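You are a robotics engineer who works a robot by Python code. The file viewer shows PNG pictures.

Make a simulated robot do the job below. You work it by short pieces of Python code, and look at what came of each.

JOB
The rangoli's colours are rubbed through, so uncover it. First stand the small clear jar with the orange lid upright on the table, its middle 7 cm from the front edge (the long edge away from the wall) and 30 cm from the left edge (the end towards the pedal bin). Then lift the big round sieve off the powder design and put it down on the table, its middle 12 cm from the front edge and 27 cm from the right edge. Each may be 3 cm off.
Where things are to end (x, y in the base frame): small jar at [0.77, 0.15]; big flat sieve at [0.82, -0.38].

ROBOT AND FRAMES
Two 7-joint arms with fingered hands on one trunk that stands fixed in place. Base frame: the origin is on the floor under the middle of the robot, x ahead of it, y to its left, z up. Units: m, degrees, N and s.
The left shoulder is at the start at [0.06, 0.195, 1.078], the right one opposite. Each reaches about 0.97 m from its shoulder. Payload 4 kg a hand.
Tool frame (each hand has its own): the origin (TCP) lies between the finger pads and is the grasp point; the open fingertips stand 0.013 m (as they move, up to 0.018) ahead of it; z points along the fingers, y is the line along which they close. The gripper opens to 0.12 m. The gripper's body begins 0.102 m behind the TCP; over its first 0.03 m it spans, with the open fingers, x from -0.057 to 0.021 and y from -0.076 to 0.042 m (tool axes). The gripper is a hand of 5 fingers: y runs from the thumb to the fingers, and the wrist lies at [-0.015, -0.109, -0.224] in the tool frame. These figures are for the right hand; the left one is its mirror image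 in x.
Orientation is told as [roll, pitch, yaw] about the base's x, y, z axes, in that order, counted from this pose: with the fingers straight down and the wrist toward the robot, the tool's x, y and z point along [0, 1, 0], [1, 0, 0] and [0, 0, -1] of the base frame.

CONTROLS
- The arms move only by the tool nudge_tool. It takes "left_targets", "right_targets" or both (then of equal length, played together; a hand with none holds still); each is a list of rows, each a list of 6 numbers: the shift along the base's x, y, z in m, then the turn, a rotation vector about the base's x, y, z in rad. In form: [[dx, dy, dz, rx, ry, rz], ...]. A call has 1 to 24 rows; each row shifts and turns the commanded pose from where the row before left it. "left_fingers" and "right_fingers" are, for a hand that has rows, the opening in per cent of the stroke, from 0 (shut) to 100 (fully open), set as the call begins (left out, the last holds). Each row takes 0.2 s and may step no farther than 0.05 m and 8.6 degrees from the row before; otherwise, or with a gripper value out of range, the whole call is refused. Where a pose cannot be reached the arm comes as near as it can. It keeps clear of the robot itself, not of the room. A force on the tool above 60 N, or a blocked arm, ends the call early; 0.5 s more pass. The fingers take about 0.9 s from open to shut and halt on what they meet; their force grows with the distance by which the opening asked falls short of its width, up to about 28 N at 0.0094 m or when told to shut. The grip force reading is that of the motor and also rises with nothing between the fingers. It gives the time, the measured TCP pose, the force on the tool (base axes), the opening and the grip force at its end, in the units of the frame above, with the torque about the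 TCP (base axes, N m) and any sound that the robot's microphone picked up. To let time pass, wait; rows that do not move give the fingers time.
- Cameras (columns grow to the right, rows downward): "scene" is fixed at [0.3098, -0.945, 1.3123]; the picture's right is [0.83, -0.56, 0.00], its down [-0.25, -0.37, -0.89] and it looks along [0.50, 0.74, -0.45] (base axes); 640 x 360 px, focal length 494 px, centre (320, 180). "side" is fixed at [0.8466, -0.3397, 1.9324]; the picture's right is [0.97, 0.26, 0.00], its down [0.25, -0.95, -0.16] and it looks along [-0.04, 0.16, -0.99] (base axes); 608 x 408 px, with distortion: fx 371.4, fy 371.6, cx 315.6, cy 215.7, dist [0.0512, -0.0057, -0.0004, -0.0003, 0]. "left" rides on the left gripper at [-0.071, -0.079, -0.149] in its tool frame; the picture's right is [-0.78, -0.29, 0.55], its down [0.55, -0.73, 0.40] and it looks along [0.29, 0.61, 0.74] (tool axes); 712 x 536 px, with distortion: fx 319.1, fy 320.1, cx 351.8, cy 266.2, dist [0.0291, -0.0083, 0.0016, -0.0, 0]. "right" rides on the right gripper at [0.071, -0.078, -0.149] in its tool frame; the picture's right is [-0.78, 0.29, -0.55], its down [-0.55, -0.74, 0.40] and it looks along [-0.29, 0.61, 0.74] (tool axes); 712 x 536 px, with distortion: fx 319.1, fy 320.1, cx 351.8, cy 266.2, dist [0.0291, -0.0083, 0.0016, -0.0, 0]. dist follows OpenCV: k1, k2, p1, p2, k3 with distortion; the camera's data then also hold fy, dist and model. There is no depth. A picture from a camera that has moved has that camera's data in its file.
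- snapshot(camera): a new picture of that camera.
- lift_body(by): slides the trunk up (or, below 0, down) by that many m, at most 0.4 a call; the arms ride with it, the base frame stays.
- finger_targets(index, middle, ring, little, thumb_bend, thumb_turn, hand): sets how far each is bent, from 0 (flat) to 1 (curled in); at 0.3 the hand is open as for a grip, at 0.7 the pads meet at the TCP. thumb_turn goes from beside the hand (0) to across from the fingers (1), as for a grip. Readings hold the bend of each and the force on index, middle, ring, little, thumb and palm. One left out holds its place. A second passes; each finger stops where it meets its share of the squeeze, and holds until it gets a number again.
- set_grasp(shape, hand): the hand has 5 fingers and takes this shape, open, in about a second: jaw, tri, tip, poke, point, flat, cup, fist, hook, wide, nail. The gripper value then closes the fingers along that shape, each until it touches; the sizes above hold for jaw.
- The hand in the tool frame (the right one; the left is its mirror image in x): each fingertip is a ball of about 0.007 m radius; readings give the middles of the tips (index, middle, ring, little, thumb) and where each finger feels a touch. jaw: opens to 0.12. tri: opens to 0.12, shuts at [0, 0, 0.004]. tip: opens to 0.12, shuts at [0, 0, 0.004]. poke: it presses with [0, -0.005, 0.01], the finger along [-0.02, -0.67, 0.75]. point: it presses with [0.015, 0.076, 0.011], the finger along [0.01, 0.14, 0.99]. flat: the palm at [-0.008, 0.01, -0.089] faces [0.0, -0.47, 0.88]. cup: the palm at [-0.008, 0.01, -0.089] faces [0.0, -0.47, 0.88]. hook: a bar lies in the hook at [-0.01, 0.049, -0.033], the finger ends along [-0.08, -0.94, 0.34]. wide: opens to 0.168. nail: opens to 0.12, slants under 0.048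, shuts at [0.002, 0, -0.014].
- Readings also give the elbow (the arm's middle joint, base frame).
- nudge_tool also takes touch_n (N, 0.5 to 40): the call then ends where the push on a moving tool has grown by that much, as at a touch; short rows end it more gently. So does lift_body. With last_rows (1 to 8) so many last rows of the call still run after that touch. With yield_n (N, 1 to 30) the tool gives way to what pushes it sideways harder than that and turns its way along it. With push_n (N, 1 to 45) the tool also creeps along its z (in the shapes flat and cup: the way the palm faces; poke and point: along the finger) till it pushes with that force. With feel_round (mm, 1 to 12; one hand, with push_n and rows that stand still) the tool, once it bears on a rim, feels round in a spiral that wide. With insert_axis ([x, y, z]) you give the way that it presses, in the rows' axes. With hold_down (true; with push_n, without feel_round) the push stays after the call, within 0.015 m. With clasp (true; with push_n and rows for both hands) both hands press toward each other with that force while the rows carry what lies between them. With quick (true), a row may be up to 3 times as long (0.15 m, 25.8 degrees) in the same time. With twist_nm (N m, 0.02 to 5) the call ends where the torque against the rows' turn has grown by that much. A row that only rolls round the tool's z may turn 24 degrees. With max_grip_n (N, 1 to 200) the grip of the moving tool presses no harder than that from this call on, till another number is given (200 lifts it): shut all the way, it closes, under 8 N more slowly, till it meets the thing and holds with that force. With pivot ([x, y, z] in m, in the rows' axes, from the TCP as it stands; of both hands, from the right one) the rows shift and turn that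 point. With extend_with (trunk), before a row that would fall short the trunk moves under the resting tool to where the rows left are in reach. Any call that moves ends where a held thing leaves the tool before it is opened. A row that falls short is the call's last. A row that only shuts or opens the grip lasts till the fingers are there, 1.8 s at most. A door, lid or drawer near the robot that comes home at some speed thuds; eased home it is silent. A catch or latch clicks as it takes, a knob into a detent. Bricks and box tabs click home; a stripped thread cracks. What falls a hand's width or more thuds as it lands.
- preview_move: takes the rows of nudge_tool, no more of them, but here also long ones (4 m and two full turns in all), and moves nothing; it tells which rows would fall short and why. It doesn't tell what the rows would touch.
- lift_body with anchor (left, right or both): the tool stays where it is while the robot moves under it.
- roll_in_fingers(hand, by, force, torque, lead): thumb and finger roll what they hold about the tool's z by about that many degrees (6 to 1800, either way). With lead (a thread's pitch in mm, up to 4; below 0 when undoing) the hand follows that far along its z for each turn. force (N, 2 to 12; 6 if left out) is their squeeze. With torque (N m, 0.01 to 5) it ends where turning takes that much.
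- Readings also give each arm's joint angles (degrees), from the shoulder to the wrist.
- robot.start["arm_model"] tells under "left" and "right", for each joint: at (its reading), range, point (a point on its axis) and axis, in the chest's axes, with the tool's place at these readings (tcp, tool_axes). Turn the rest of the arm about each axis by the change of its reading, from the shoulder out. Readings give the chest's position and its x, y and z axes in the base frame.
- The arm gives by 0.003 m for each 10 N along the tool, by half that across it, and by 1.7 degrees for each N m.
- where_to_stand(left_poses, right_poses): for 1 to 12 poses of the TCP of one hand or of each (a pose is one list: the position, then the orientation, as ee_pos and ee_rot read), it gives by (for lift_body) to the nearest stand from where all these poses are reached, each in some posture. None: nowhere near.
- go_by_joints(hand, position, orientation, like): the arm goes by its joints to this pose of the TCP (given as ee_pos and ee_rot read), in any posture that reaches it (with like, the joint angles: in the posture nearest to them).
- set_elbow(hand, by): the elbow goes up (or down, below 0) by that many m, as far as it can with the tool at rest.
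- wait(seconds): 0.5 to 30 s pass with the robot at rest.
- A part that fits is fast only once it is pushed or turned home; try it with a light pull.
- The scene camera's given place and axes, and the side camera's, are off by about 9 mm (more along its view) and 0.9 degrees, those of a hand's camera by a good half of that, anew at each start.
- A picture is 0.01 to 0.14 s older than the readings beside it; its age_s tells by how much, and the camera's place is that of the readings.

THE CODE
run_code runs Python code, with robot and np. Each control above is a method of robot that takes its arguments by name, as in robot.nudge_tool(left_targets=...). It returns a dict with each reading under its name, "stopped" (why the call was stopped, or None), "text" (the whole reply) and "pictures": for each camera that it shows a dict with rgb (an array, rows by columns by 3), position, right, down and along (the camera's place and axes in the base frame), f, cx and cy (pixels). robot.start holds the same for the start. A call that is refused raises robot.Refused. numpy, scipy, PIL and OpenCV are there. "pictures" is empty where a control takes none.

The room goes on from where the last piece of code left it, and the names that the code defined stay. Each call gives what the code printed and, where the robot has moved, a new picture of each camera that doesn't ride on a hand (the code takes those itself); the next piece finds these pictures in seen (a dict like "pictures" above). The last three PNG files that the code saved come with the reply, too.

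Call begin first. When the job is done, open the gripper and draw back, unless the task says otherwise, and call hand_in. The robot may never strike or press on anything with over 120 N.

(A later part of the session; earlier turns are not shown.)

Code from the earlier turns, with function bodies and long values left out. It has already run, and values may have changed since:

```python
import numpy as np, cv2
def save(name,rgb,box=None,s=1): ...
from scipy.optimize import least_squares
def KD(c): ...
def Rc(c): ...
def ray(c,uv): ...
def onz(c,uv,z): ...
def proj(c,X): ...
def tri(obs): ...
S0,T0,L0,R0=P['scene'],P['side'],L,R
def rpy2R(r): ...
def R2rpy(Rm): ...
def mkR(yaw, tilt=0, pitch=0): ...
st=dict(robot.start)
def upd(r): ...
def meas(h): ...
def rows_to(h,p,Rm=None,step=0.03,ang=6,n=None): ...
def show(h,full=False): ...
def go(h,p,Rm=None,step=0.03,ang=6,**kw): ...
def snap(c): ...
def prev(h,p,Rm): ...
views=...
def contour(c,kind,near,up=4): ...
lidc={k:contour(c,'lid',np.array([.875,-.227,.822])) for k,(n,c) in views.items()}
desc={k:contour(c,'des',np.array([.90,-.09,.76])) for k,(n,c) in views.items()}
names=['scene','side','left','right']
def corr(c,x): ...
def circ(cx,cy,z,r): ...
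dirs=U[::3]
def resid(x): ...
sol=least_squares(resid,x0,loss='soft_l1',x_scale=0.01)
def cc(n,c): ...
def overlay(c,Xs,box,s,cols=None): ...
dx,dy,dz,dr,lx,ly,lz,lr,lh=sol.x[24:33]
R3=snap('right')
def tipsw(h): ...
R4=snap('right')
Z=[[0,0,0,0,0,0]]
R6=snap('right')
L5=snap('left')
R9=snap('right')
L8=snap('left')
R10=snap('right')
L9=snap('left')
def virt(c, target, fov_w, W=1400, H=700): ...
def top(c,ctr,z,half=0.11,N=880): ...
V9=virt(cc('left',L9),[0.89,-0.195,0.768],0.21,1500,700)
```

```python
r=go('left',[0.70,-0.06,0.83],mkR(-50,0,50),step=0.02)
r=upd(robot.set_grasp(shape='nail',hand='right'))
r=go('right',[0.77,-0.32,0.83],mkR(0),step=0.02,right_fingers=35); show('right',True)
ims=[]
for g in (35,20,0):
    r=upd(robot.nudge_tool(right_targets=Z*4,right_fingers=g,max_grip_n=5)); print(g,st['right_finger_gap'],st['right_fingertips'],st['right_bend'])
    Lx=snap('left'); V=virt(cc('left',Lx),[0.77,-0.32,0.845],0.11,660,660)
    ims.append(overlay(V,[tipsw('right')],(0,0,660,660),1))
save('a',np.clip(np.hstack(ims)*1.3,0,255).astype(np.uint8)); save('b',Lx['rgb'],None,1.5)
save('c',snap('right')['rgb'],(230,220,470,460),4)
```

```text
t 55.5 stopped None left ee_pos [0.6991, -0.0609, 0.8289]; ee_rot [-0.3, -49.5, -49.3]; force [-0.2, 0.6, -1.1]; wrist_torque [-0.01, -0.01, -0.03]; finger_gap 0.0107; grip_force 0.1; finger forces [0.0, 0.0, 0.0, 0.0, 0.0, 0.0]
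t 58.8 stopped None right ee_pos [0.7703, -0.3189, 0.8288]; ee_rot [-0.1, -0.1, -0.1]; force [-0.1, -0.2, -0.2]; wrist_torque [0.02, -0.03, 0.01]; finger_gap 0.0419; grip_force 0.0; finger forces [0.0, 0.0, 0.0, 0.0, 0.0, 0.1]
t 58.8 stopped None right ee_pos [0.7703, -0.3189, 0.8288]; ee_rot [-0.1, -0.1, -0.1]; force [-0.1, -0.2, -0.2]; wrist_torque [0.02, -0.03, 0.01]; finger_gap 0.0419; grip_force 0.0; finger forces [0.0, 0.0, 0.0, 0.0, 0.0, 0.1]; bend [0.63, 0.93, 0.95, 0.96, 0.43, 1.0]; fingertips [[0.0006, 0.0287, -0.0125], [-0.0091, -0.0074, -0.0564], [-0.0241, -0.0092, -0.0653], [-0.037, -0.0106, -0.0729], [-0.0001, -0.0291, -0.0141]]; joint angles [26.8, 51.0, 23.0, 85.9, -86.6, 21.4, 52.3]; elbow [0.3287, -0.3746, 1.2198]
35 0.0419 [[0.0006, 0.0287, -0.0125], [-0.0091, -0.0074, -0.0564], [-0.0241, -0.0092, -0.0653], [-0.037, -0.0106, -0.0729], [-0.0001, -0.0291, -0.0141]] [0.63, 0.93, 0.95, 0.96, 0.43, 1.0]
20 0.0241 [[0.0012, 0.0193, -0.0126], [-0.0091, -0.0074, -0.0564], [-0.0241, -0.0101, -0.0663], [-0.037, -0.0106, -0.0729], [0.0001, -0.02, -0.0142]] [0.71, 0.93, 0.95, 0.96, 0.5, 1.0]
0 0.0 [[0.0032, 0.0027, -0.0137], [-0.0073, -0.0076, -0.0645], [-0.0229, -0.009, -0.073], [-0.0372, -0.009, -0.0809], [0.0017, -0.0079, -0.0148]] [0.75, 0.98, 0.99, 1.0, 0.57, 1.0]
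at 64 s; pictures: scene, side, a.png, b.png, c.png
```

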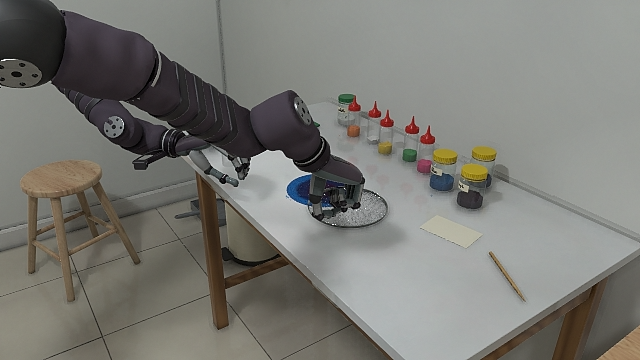

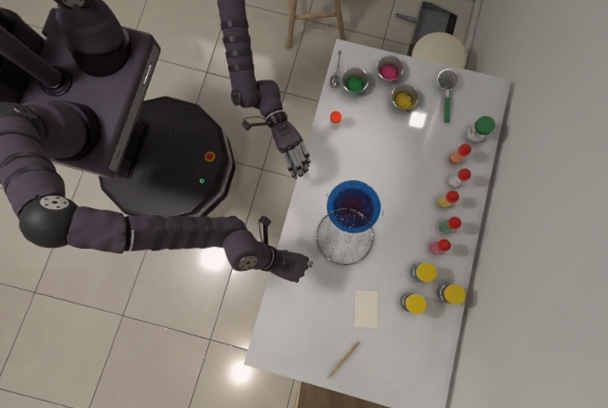

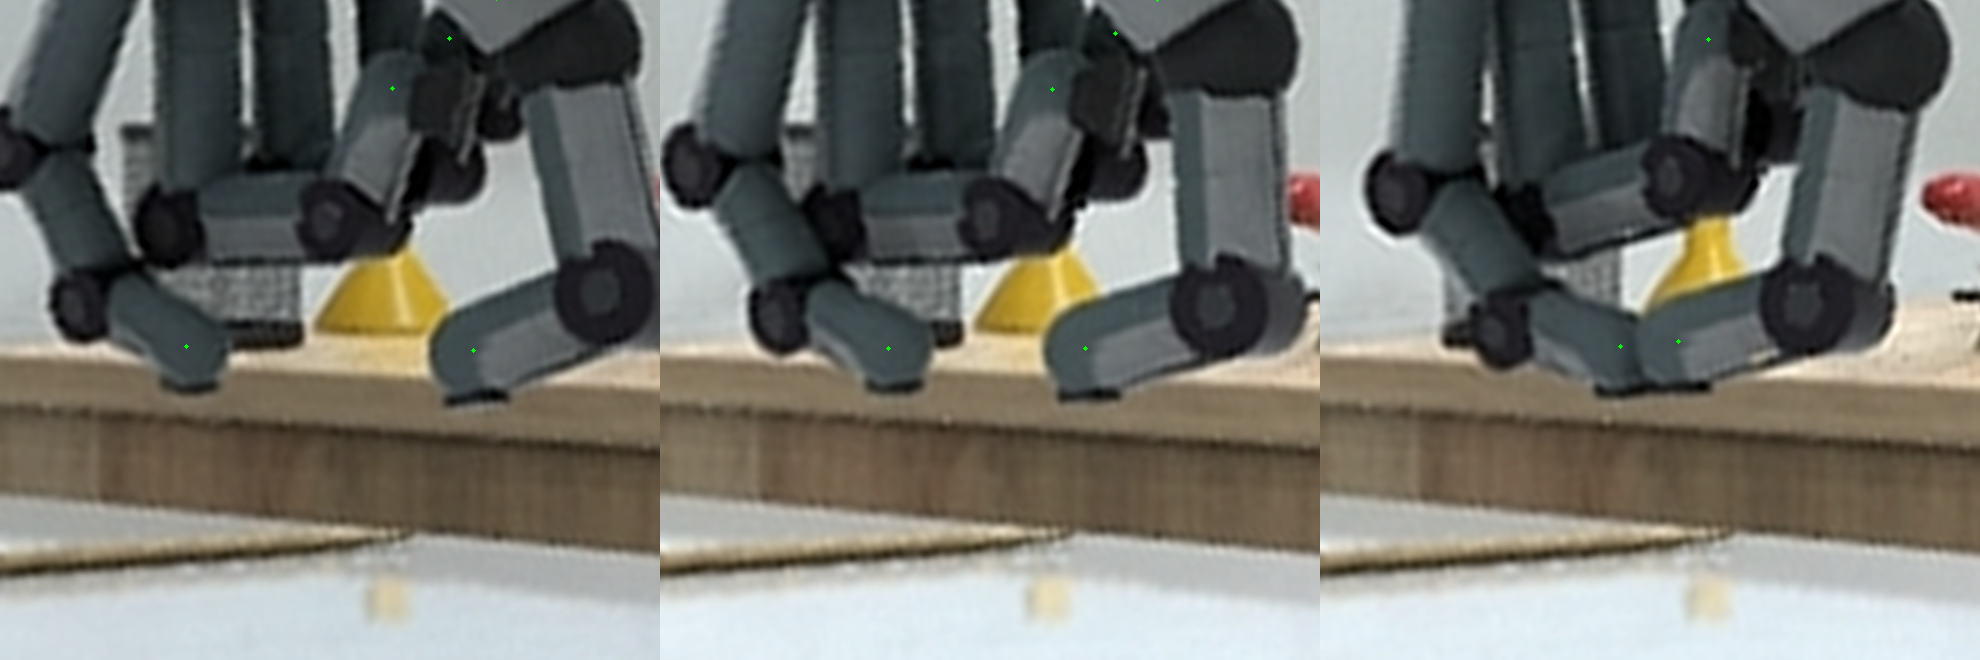

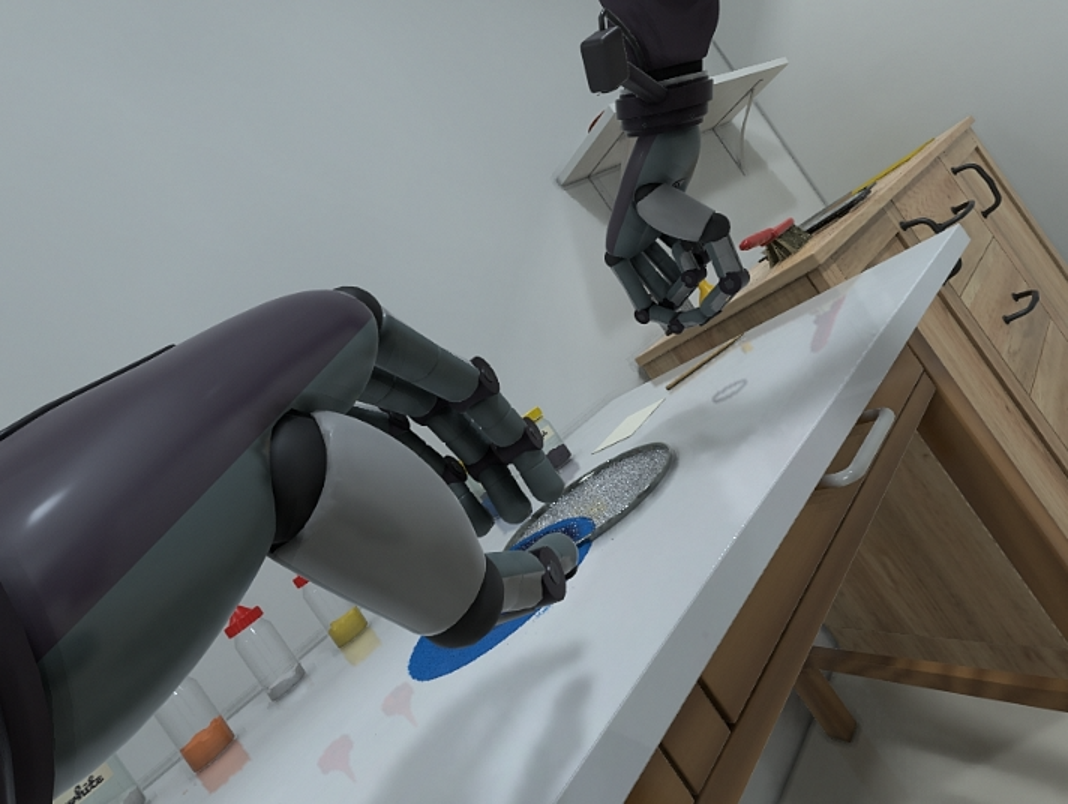

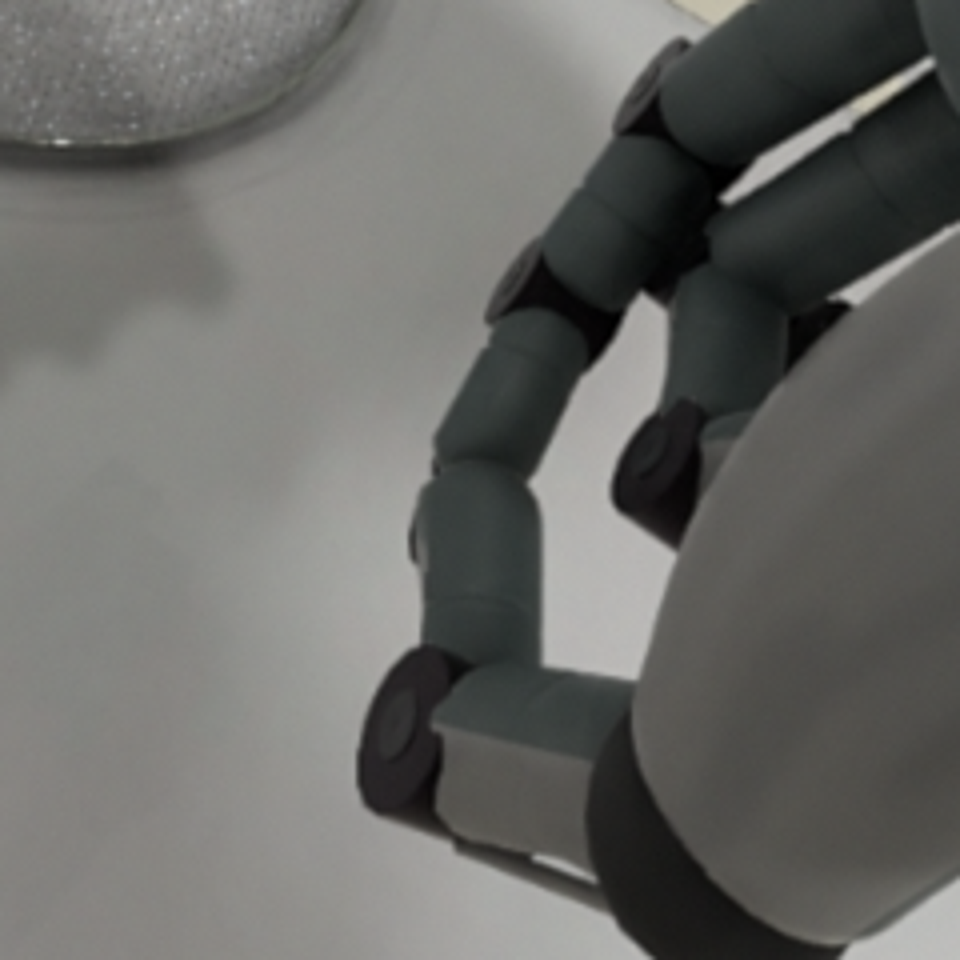

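```python
def touchline():
    print([l for l in st['text'].split('\n') if 'touch:' in l or 'sound' in l or 'heard' in l])
def sideview(target,w=0.11,W=800,H=560,tips=True):
    Lx=snap('left'); V=virt(cc('left',Lx),target,w,W,H)
    return np.clip(overlay(V,[tipsw('right')] if tips else [],(0,0,W,H),1)*1.3,0,255).astype(np.uint8)
r=go('right',[0.77,-0.32,0.772],mkR(0),step=0.01,right_fingers=15,touch_n=3)
r=upd(robot.nudge_tool(right_targets=[[0,0,-0.001,0,0,0]]*22,touch_n=2)); show('right',True); touchline(); print(tipsw('right'))
i1=sideview([0.77,-0.32,0.78])
r=go('right',[0.77,-0.32,0.81],mkR(0),step=0.01)
r=upd(robot.set_grasp(shape='tri',hand='right'))
r=go('right',[0.77,-0.32,0.79],mkR(0),step=0.01,right_fingers=12,touch_n=3)
r=upd(robot.nudge_tool(right_targets=[[0,0,-0.001,0,0,0]]*22,touch_n=2)); show('right',True); touchline(); print(tipsw('right'))
i2=sideview([0.77,-0.32,0.78])
save('a',np.hstack([i1,i2]))
```

```text
t 66.6 stopped None right ee_pos [0.7678, -0.3202, 0.7722]; ee_rot [-0.1, -0.1, -0.1]; force [0.1, 0.0, -0.2]; wrist_torque [0.03, -0.02, 0.01]; finger_gap 0.0184; grip_force 0.0; finger forces [0.0, 0.0, 0.1, 0.0, 0.1, 0.1]
t 71.6 stopped stopped in row 22 (right hand): the force on the tool changed by as much as was asked; the commanded pose now lies on the row's line, as far along as the tool got right ee_pos [0.7708, -0.3181, 0.7544]; ee_rot [-0.1, -0.1, -0.1]; force [-0.1, 0.0, 1.9]; wrist_torque [0.01, -0.04, 0.04]; finger_gap 0.0179; grip_force 0.0; finger forces [1.3, 0.0, 0.1, 0.0, 0.0, 0.0]; bend [0.72, 0.93, 0.95, 0.96, 0.53, 1.0]; fingertips [[0.001, 0.0162, -0.0131], [-0.0081, -0.0079, -0.0553], [-0.0242, -0.0094, -0.0656], [-0.0376, -0.011, -0.0732], [0.0011, -0.0168, -0.0142]]; joint angles [28.2, 58.8, 19.1, 83.3, -103.7, 16.7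, 66.7]; elbow [0.3505, -0.3783, 1.1706]
['right_touch: [[0.0052, 0.0116, -0.0059], -, -, -, -]']
[[ 0.787  -0.3171  0.7675]
 [ 0.7628 -0.3261  0.8097]
 [ 0.7612 -0.3422  0.82  ]
 [ 0.7596 -0.3556  0.8276]
 [ 0.754  -0.3169  0.7686]]
t 73.2 stopped None right ee_pos [0.7677, -0.3228, 0.8093]; ee_rot [0.3, 0.3, 0.0]; force [0.7, 0.4, -0.6]; wrist_torque [0.03, 0.03, 0.02]; finger_gap 0.0175; grip_force 0.0; finger forces [0.0, 0.0, 0.1, 0.0, 0.0, 0.0]
t 75.6 stopped None right ee_pos [0.7705, -0.3188, 0.7927]; ee_rot [0.0, 0.0, 0.5]; force [-0.1, 0.0, 0.1]; wrist_torque [-0.02, -0.02, 0.0]; finger_gap 0.0371; grip_force 0.2; finger forces [0.0, 0.0, 0.0, 0.0, 0.1, 0.1]
t 80.7 stopped stopped in row 21 (right hand): the force on the tool changed by as much as was asked; the commanded pose now lies on the row's line, as far along as the tool got right ee_pos [0.7713, -0.3187, 0.7724]; ee_rot [0.0, 0.1, 0.4]; force [0.0, 0.1, 0.3]; wrist_torque [0.03, 0.02, -0.02]; finger_gap 0.0146; grip_force 0.0; finger forces [0.0, 0.1, 0.0, 0.0, 0.7, 0.1]; bend [0.65, 0.65, 0.95, 0.96, 0.65, 1.0]; fingertips [[0.0092, 0.014, 0.0048], [-0.0083, 0.014, 0.0048], [-0.0242, -0.0094, -0.0656], [-0.0376, -0.011, -0.0732], [-0.0004, -0.0144, 0.0032]]; joint angles [26.5, 56.4, 18.2, 83.9, -96.8, 16.5, 61.5]; elbow [0.3464, -0.3746, 1.1878]
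['right_touch: [-, -, -, -, [0.0046, -0.0182, 0.0125]]']
[[ 0.7852 -0.3094  0.7676]
 [ 0.7853 -0.3269  0.7676]
 [ 0.7622 -0.343   0.838 ]
 [ 0.7607 -0.3564  0.8456]
 [ 0.7569 -0.3192  0.7692]]
at 81 s; pictures: scene, side, a.png
```

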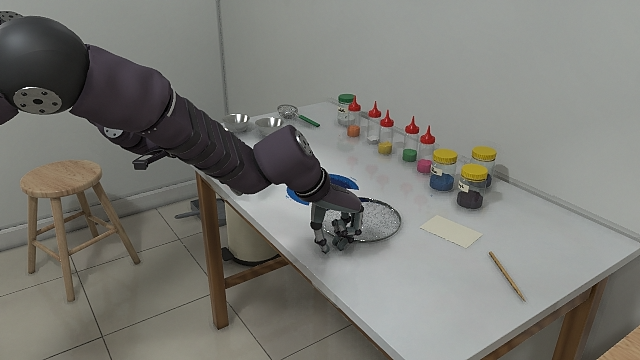

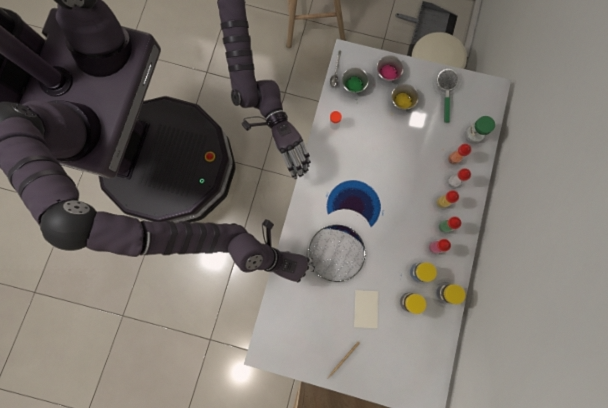

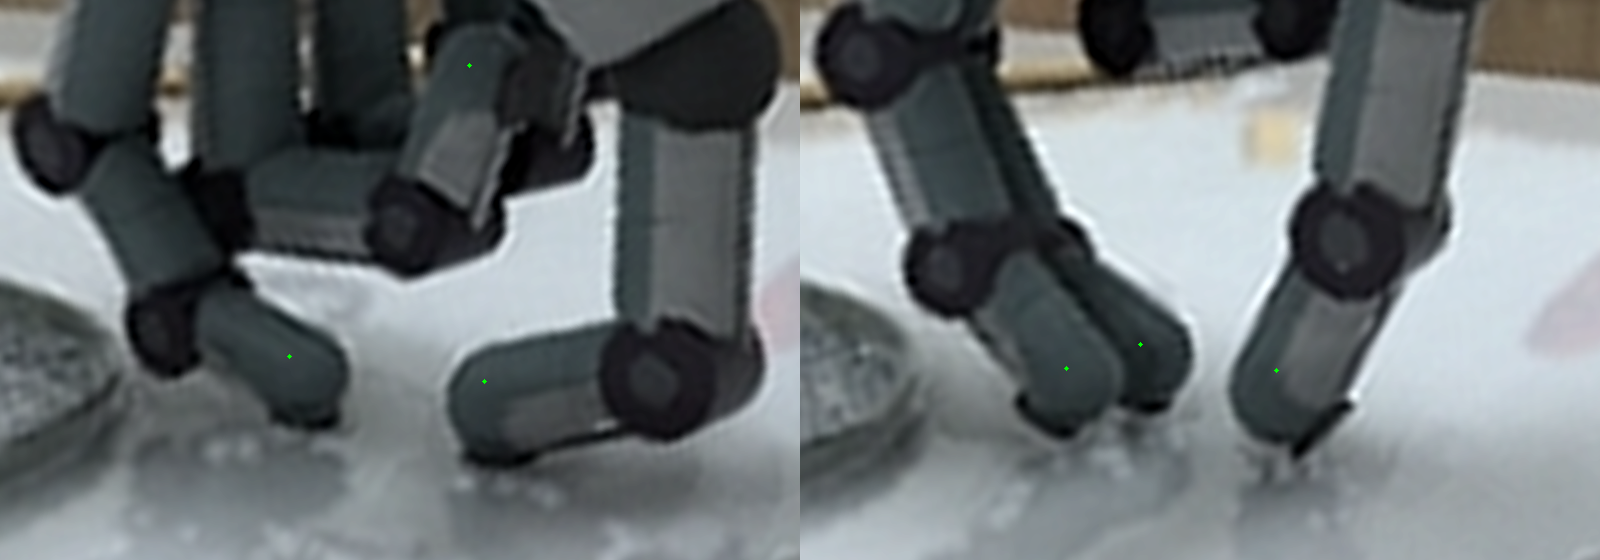

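```python
print(st['text'])
r=upd(robot.nudge_tool(right_targets=[[0,0,0.01,0,0,0]]*12)); show('right')
La=snap('left'); Ra=snap('right'); Ta=snap('side'); Sa=snap('scene')
save('a',Ra['rgb'],None,2)
save('b',np.hstack([top(cc('side',T0),(0.88,-0.19),0.762,half=0.2,N=700),top(cc('side',Ta),(0.88,-0.19),0.762,half=0.2,N=700)]))
save('c',La['rgb'],(250,230,520,480),4)
```

```text
t: 80.7
left_ee_pos: [0.6992, -0.061, 0.8287]
left_ee_rot: [-0.3, -49.5, -49.3]
left_force: [0.4, -0.1, -0.4]
left_wrist_torque: [-0.01, 0.0, -0.03]
left_finger_gap: 0.0107
left_grip_force: 0.0
left_shape: jaw
left_bend: [0.66, 0.66, 0.66, 0.66, 0.67, 1.0]
left_finger forces: [0.0, 0.0, 0.1, 0.0, 0.1, 0.0]
left_fingertips: [[-0.006, 0.0132, 0.0049], [0.0106, 0.0127, 0.004], [0.0279, 0.0145, 0.0], [0.0421, 0.0158, -0.015], [0.0007, -0.0142, 0.0034]]
left_joint angles: [31.5, 72.0, 44.5, 105.8, -51.8, -31.6, -33.3]
left_elbow: [0.3641, 0.3734, 1.1036]
right_ee_pos: [0.7713, -0.3187, 0.7724]
right_ee_rot: [0.0, 0.1, 0.4]
right_force: [0.0, 0.1, 0.3]
right_wrist_torque: [0.03, 0.02, -0.02]
right_finger_gap: 0.0146
right_grip_force: 0.0
right_shape: tri
right_bend: [0.65, 0.65, 0.95, 0.96, 0.65, 1.0]
right_finger forces: [0.0, 0.1, 0.0, 0.0, 0.7, 0.1]
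right_fingertips: [[0.0092, 0.014, 0.0048], [-0.0083, 0.014, 0.0048], [-0.0242, -0.0094, -0.0656], [-0.0376, -0.011, -0.0732], [-0.0004, -0.0144, 0.0032]]
right_touch: [-, -, -, -, [0.0046, -0.0182, 0.0125]]
right_joint angles: [26.5, 56.4, 18.2, 83.9, -96.8, 16.5, 61.5]
right_elbow: [0.3464, -0.3746, 1.1878]
right joints allow a turn about the tool's z of: [100.0, 0.0]
trunk travel left (down, up): [-0.5, 0.09]
chest position: [0.0028, -0.0006, 1.0776]
chest axes: [[1.0, 0.0, -0.0028], [0.0, 1.0, 0.0004], [0.0028, -0.0004, 1.0]]
stopped in row 21 (right hand): the force on the tool changed by as much as was asked; the commanded pose now lies on the row's line, as far along as the tool got
t 83.5 stopped None right ee_pos [0.7703, -0.3189, 0.8935]; ee_rot [0.0, 0.0, 0.4]; force [0.7, -0.7, 0.3]; wrist_torque [-0.01, -0.02, 0.0]; finger_gap 0.0148; grip_force 0.2; finger forces [0.0, 0.0, 0.0, 0.1, 0.0, 0.0]
at 84 s; pictures: scene, side, a.png, b.png, c.png
```

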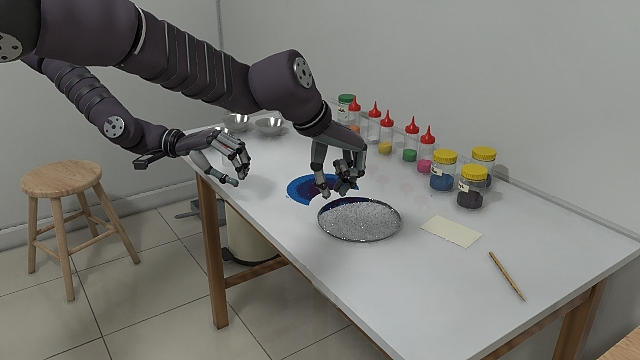

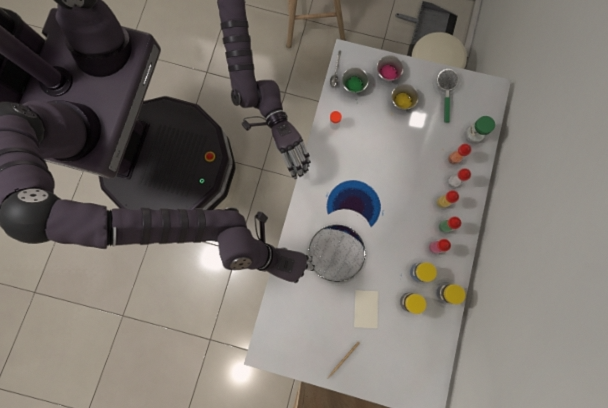

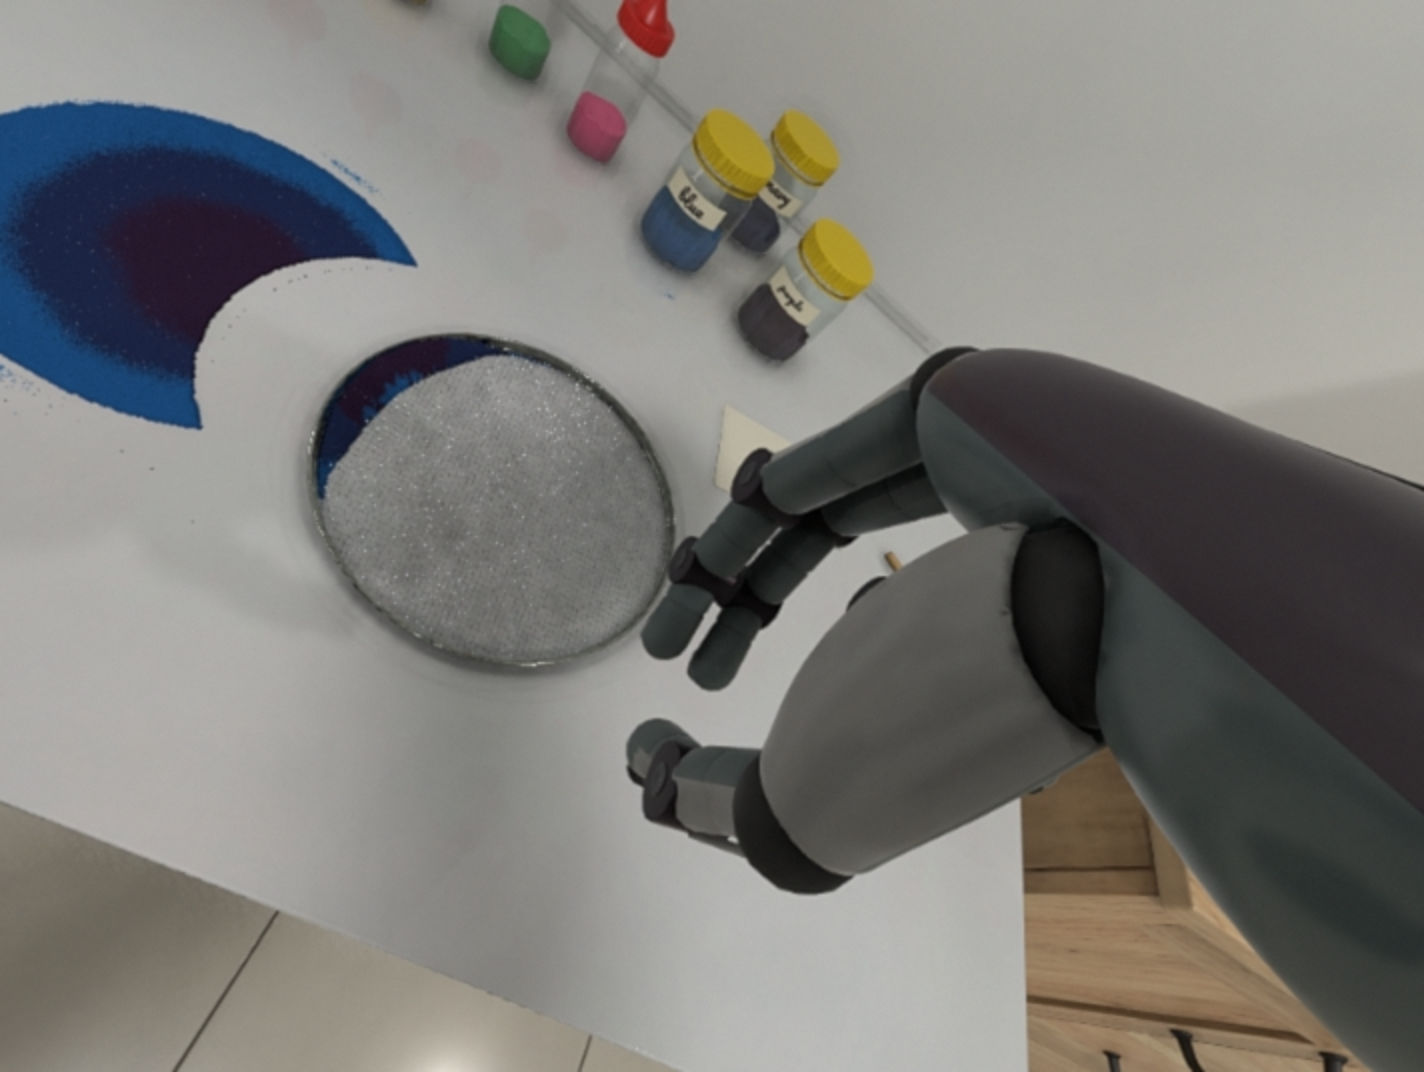

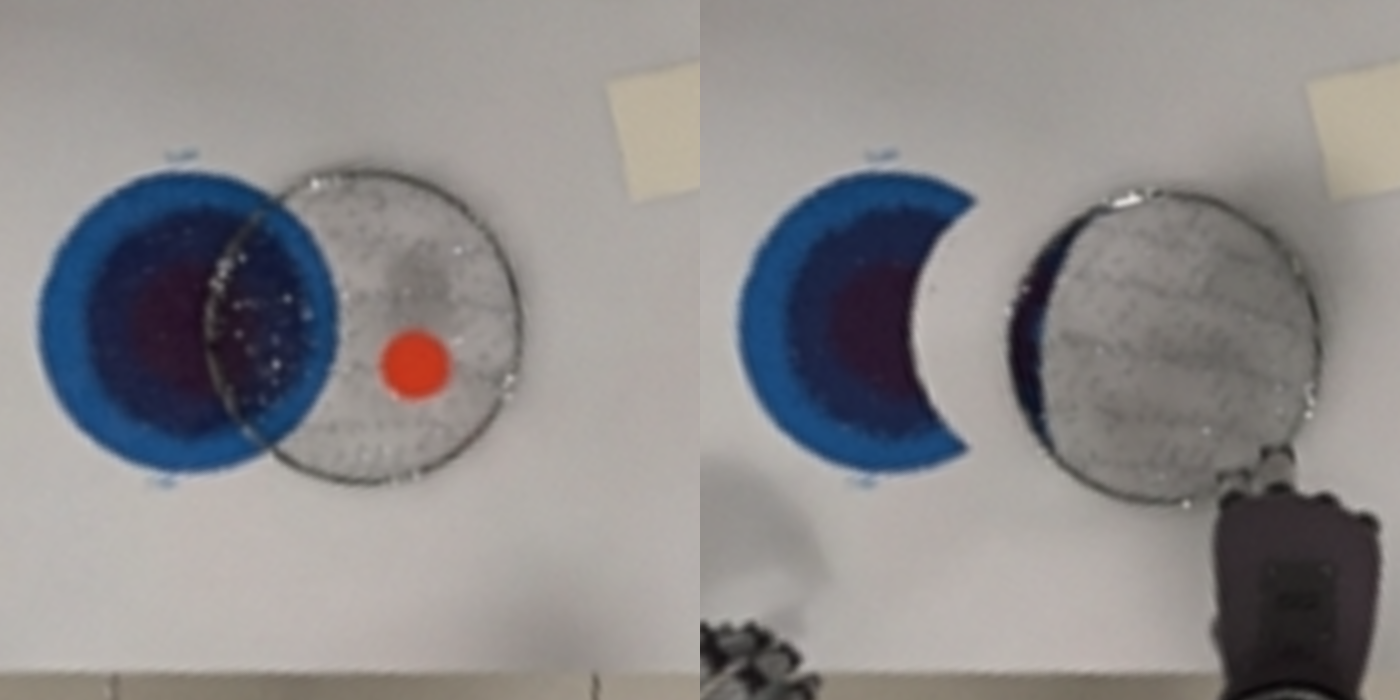

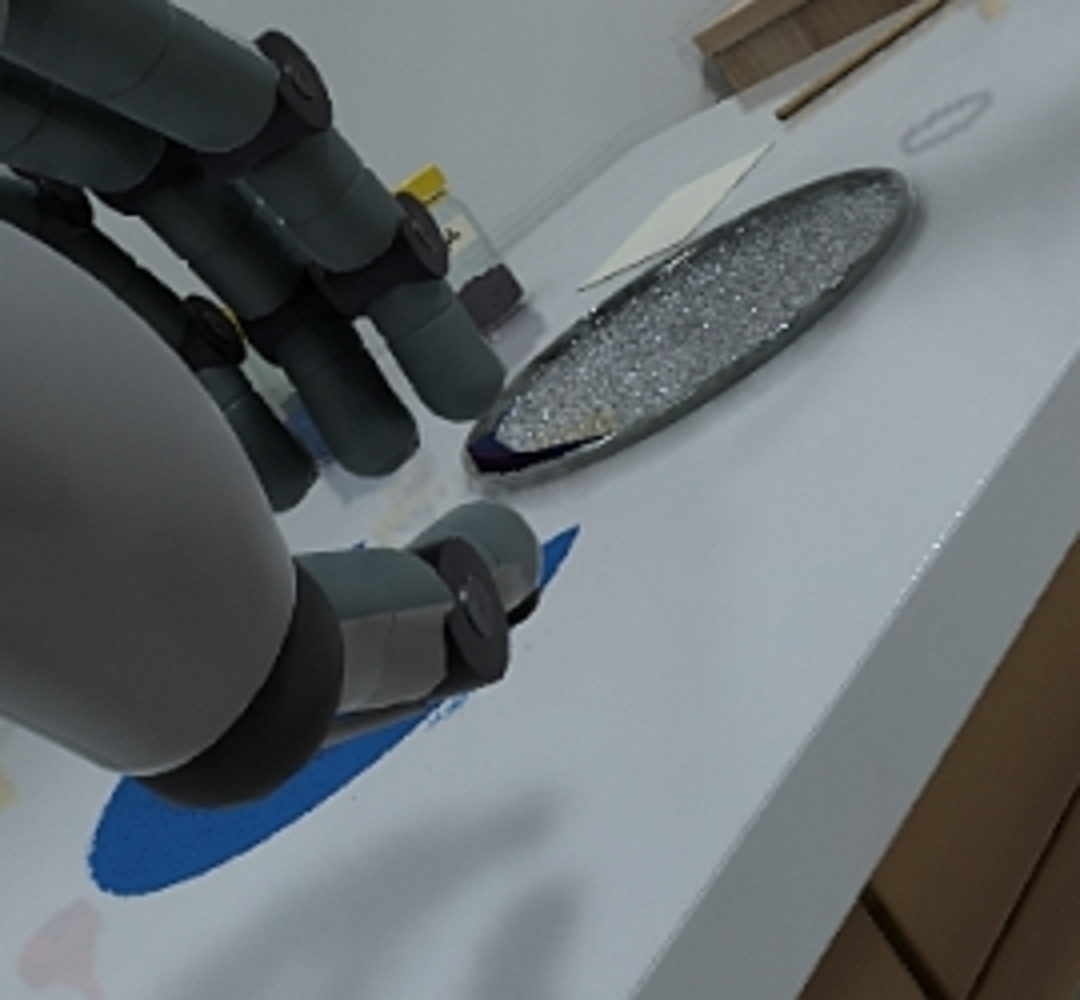

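```python
r=upd(robot.wait(seconds=3)); Tb=snap('side')
d=np.abs(cv2.GaussianBlur(Tb['rgb'].astype(np.float32),(5,5),0)-cv2.GaussianBlur(Ta['rgb'].astype(np.float32),(5,5),0))[170:290,300:390]
print('change',d.mean(),d.max())
for k,v in {'R3':('right',R3),'R6':('right',R6),'R10':('right',R10),'L5':('left',L5),'L9':('left',L9),'R4':('right',R4)}.items():
    views[k]=v; desc[k]=contour(v[1],'des',np.array([.895,-.097,.76]))
for k in ('R3','R4'): lidc[k]=contour(views[k][1],'lid',np.array([.87,-.233,.822]))
def resid(x):
    out=[]
    for i,n in enumerate(names):
        s=1 if i<2 else .6
        out+=list(x[6*i:6*i+3]/(0.006*s)*2)+list(x[6*i+3:6*i+6]/(0.01*s)*2)
    dx,dy,_,dr,lx,ly,lz,lr,lh=x[24:33]; dz=0.7605; out.append(x[26]-.7605)
    for k,(n,c) in views.items():
        i=names.index(n); c2=corr(c,x[6*i:6*i+6])
        X=onz(c2,desc[k],dz); dist=np.linalg.norm(X-c2['position'],axis=1); sn=(c2['position'][2]-dz)/dist
        out+=list((np.linalg.norm(X[:,:2]-[dx,dy],axis=1)-dr)/dist*c['f']*sn)
        if k!='L0' and k in lidc:
            uv=proj(c2,np.vstack([circ(lx,ly,lz,lr),circ(lx,ly,lz-lh,lr)]))
            out+=list(((uv@dirs.T).max(0)-(lidc[k]@dirs.T).max(0))*1.5)
    return np.array(out)
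sol=least_squares(resid,sol.x,loss='soft_l1',x_scale=0.01)
print(sol.x[:24].reshape(4,6),sol.x[24:],np.median(abs(sol.fun)))
CAL={n:sol.x[6*i:6*i+6] for i,n in enumerate(names)}
r=go('right',[0.835,-0.30,0.87],mkR(0),step=0.02,right_fingers=25)
Rb=snap('right'); Lb=snap('left')
c0=(0.878,-0.257)
save('a',np.hstack([top(cc('right',Ra),c0,0.766,N=880),top(cc('right',Rb),c0,0.766,N=880)]))
save('b',np.hstack([top(cc('left',Lb),c0,0.766,N=880),top(cc('side',Ta),c0,0.766,N=880)]))
Vb=virt(cc('left',La),[0.878,-0.257,0.764],0.21,1500,600)
save('c',np.clip(Vb['rgb']*1.35,0,255).astype(np.uint8))
```

```text
change 0.39249736 4.1679688
[[ 0.0007  0.0021 -0.0013 -0.0075  0.0011 -0.0052]
 [-0.0023  0.0005 -0.002  -0.0048 -0.008   0.0032]
 [ 0.     -0.0048 -0.0048 -0.0015 -0.0004  0.0063]
 [-0.0015  0.001   0.0046  0.0032  0.0101 -0.    ]] [ 0.8954 -0.099   0.7605  0.0857  0.8688 -0.2346  0.8283  0.0183  0.0096] 0.45546315548819216
t 87.9 stopped None right ee_pos [0.8353, -0.3001, 0.8691]; ee_rot [-0.2, -0.2, 0.0]; force [-0.5, 0.5, 0.4]; wrist_torque [0.0, 0.0, -0.01]; finger_gap 0.03; grip_force 0.1; finger forces [0.0, 0.0, 0.0, 0.1, 0.0, 0.1]
at 88 s; pictures: scene, side, a.png, b.png, c.png
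```

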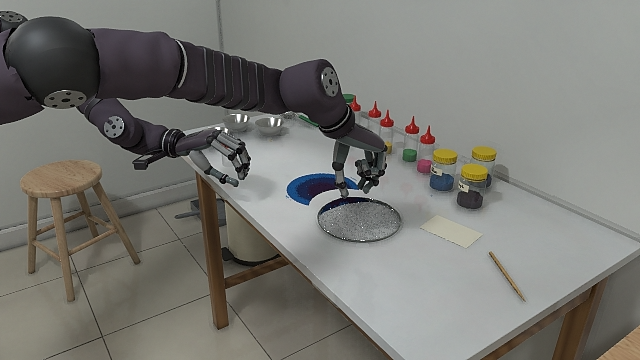

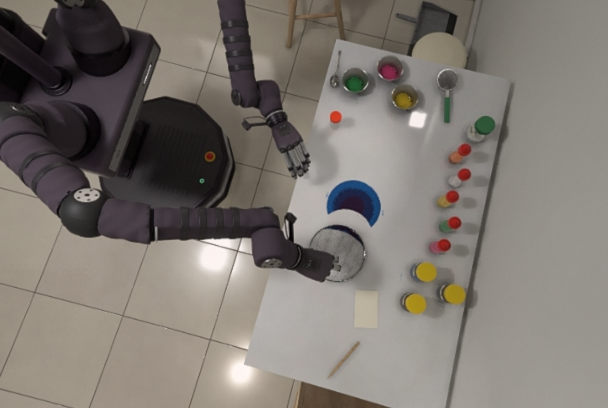

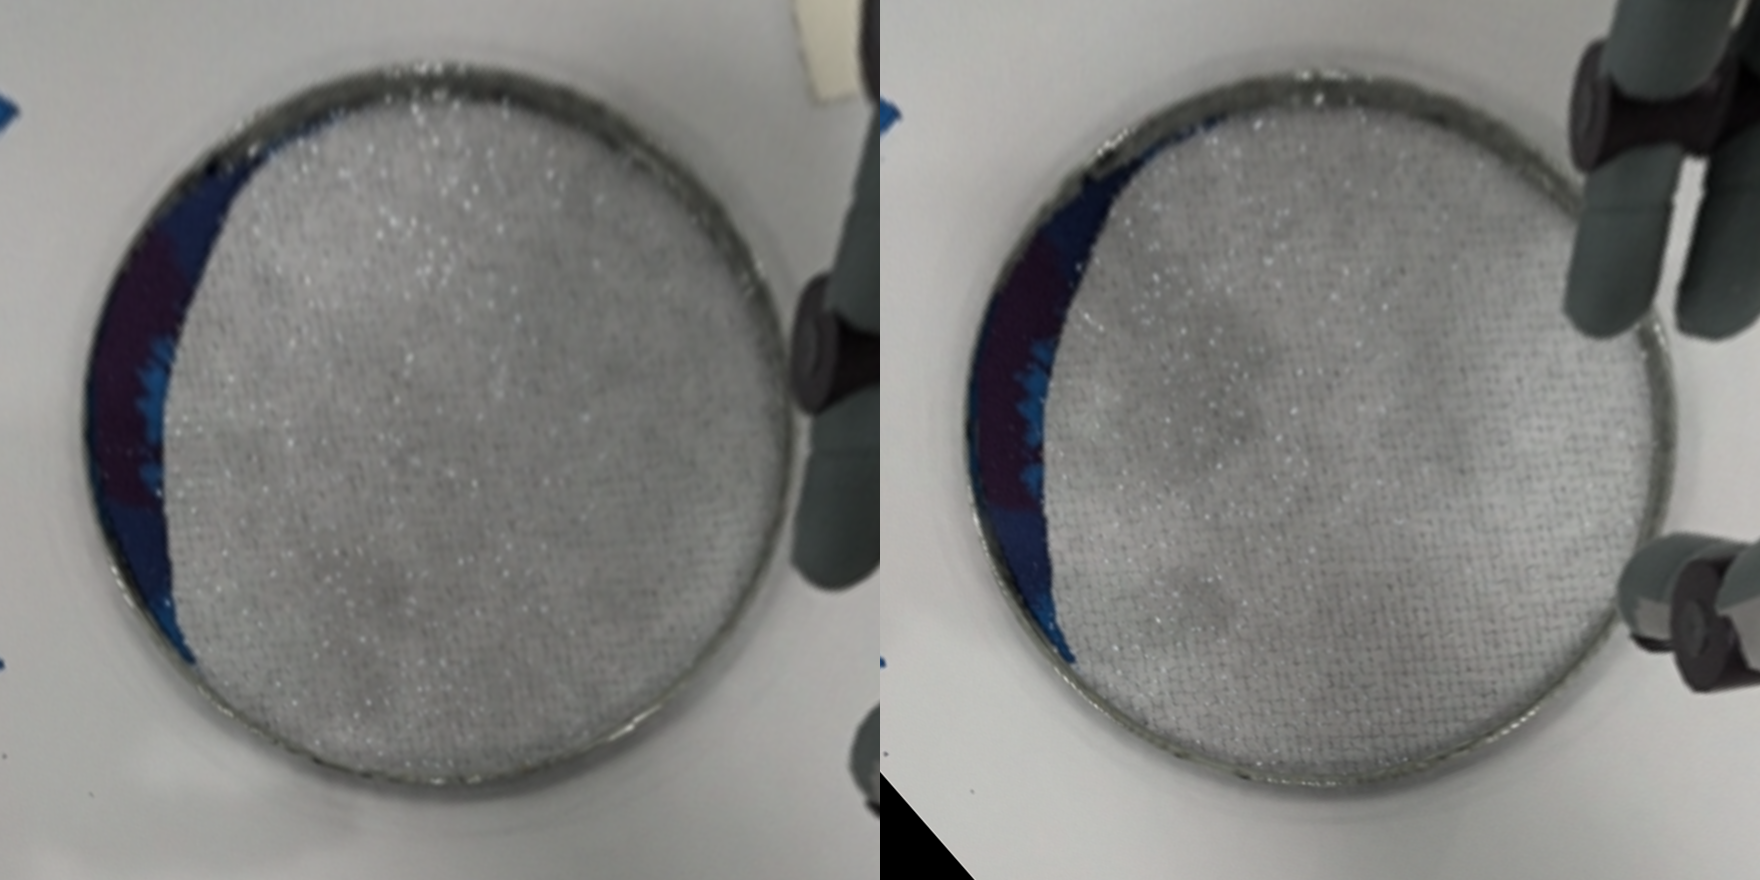

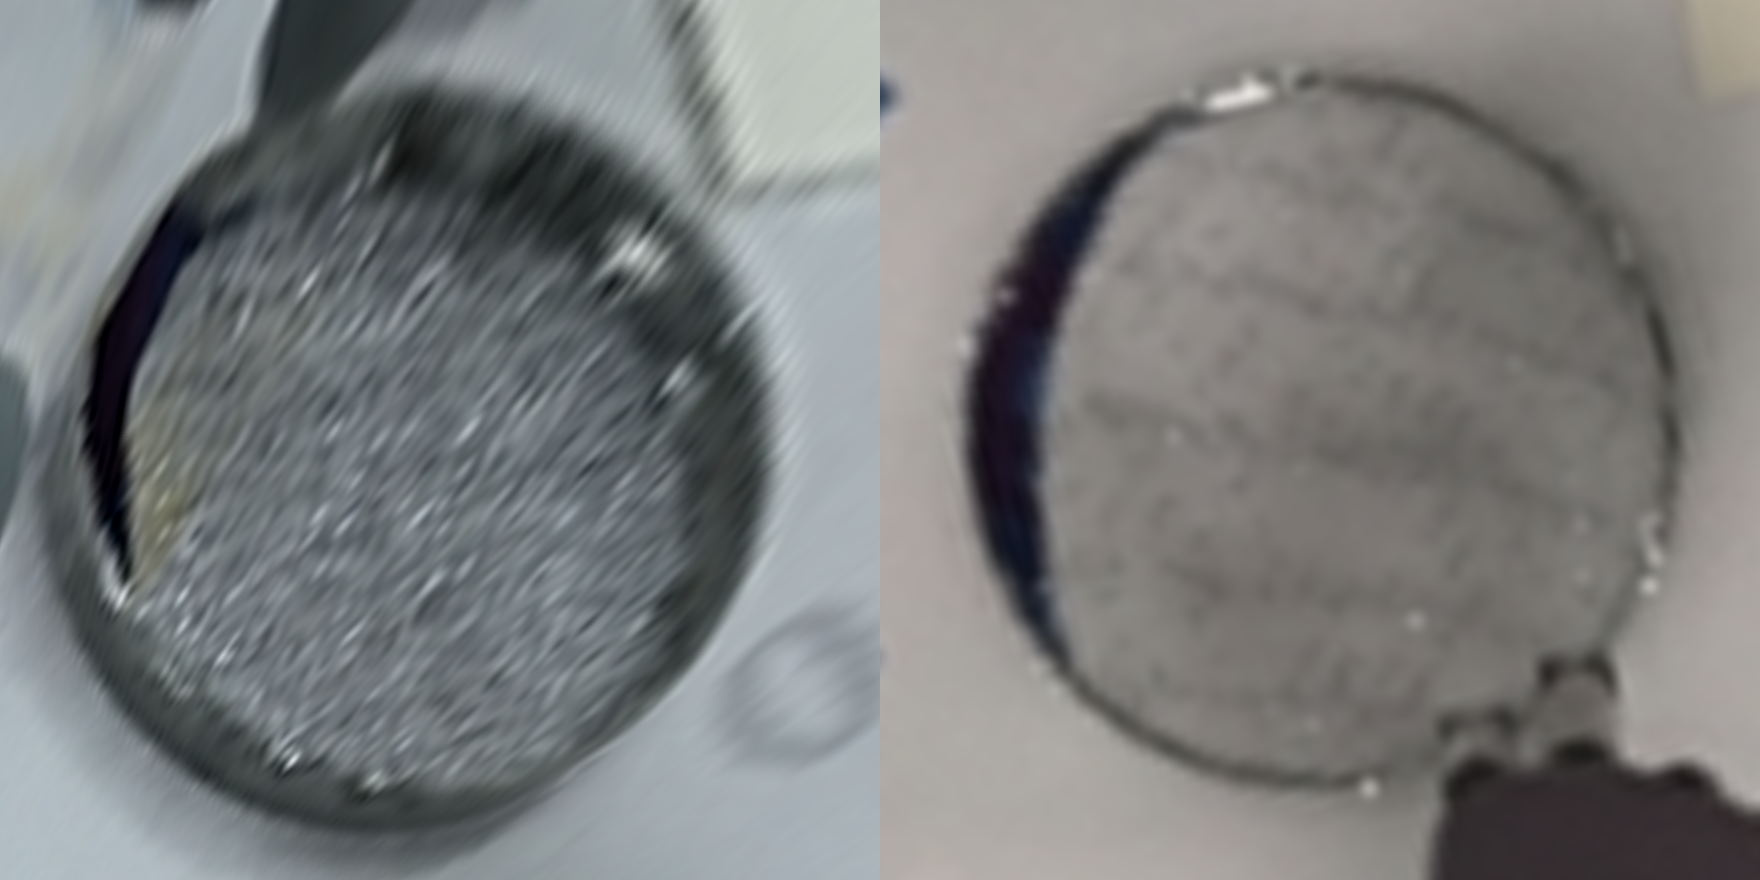

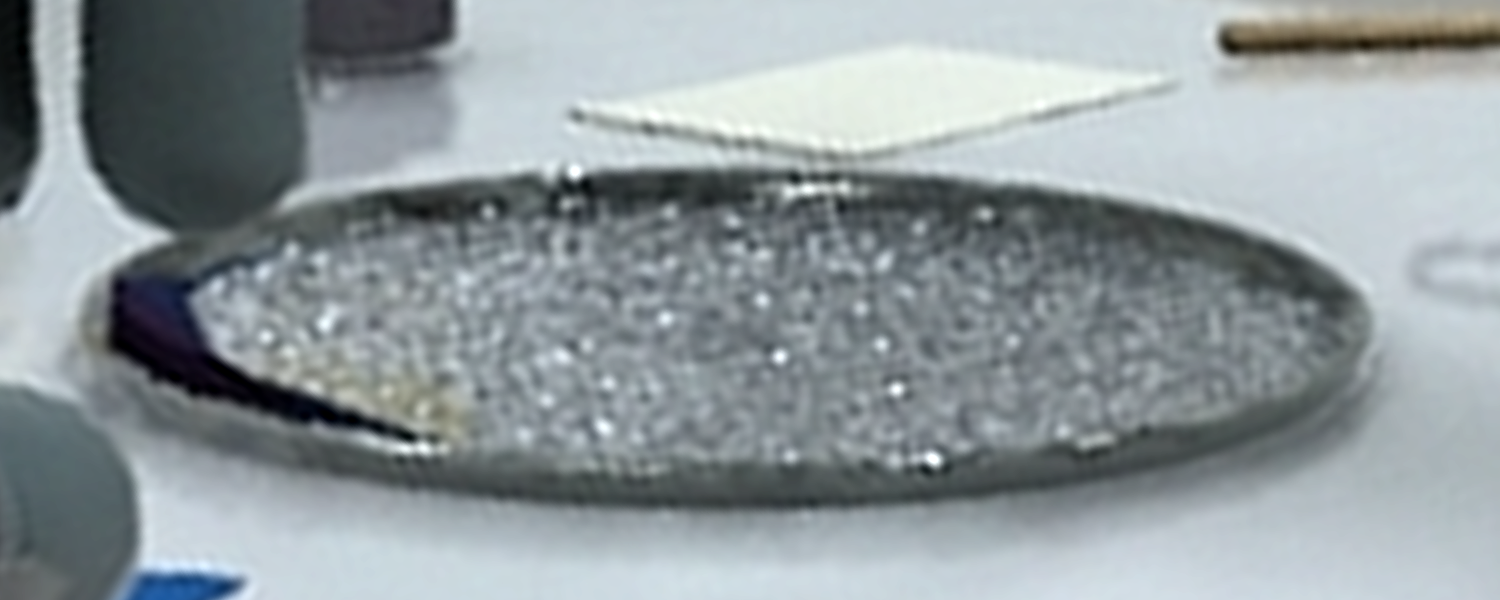

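```python
SC=np.array([0.881,-0.257]); SR=0.0878
def ring(): return circ(SC[0],SC[1],0.766,SR)
def settle(h,p,Rm,tol=0.0008,k=3):
    for i in range(k):
        if np.linalg.norm(meas(h)[0]-p)<tol: break
        upd(robot.nudge_tool(**{h+'_targets':rows_to(h,p,Rm,n=2)+Z*2}))
    show(h)
Rq=mkR(0,0,2)
r=go('right',[0.7955,-0.257,0.80],Rq,step=0.015,right_fingers=14)
r=go('right',[0.7955,-0.257,0.785],Rq,step=0.005)
settle('right',np.array([0.7955,-0.257,0.785]),Rq)
print(tipsw('right'))
Rc1=snap('right')
save('a',overlay(cc('right',Rc1),[ring(),tipsw('right')],(230,220,470,460),4))
save('b',sideview([0.795,-0.257,0.775],0.09,1100,700))
```

```text
t 89.8 stopped None right ee_pos [0.7951, -0.2565, 0.8014]; ee_rot [0.3, -2.0, 0.1]; force [-0.1, 0.5, -0.2]; wrist_torque [0.0, 0.01, -0.03]; finger_gap 0.0168; grip_force 0.0; finger forces [0.0, 0.0, 0.0, 0.0, 0.0, 0.0]
t 90.9 stopped None right ee_pos [0.7958, -0.2562, 0.783]; ee_rot [0.1, -2.2, 0.0]; force [-0.3, -0.5, -0.1]; wrist_torque [0.03, 0.02, 0.02]; finger_gap 0.0168; grip_force 0.1; finger forces [0.0, 0.0, 0.1, 0.1, 0.0, 0.1]
t 93.6 stopped None right ee_pos [0.7954, -0.2562, 0.7844]; ee_rot [0.1, -2.1, 0.0]; force [0.0, -0.2, 0.5]; wrist_torque [-0.02, 0.01, -0.01]; finger_gap 0.0168; grip_force 0.1; finger forces [0.0, 0.0, 0.1, 0.0, 0.0, 0.1]
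[[ 0.8118 -0.2474  0.7796]
 [ 0.8105 -0.2652  0.7798]
 [ 0.7836 -0.2805  0.8496]
 [ 0.7817 -0.2939  0.8571]
 [ 0.7795 -0.256   0.7812]]
at 94 s; pictures: scene, side, a.png, b.png
```

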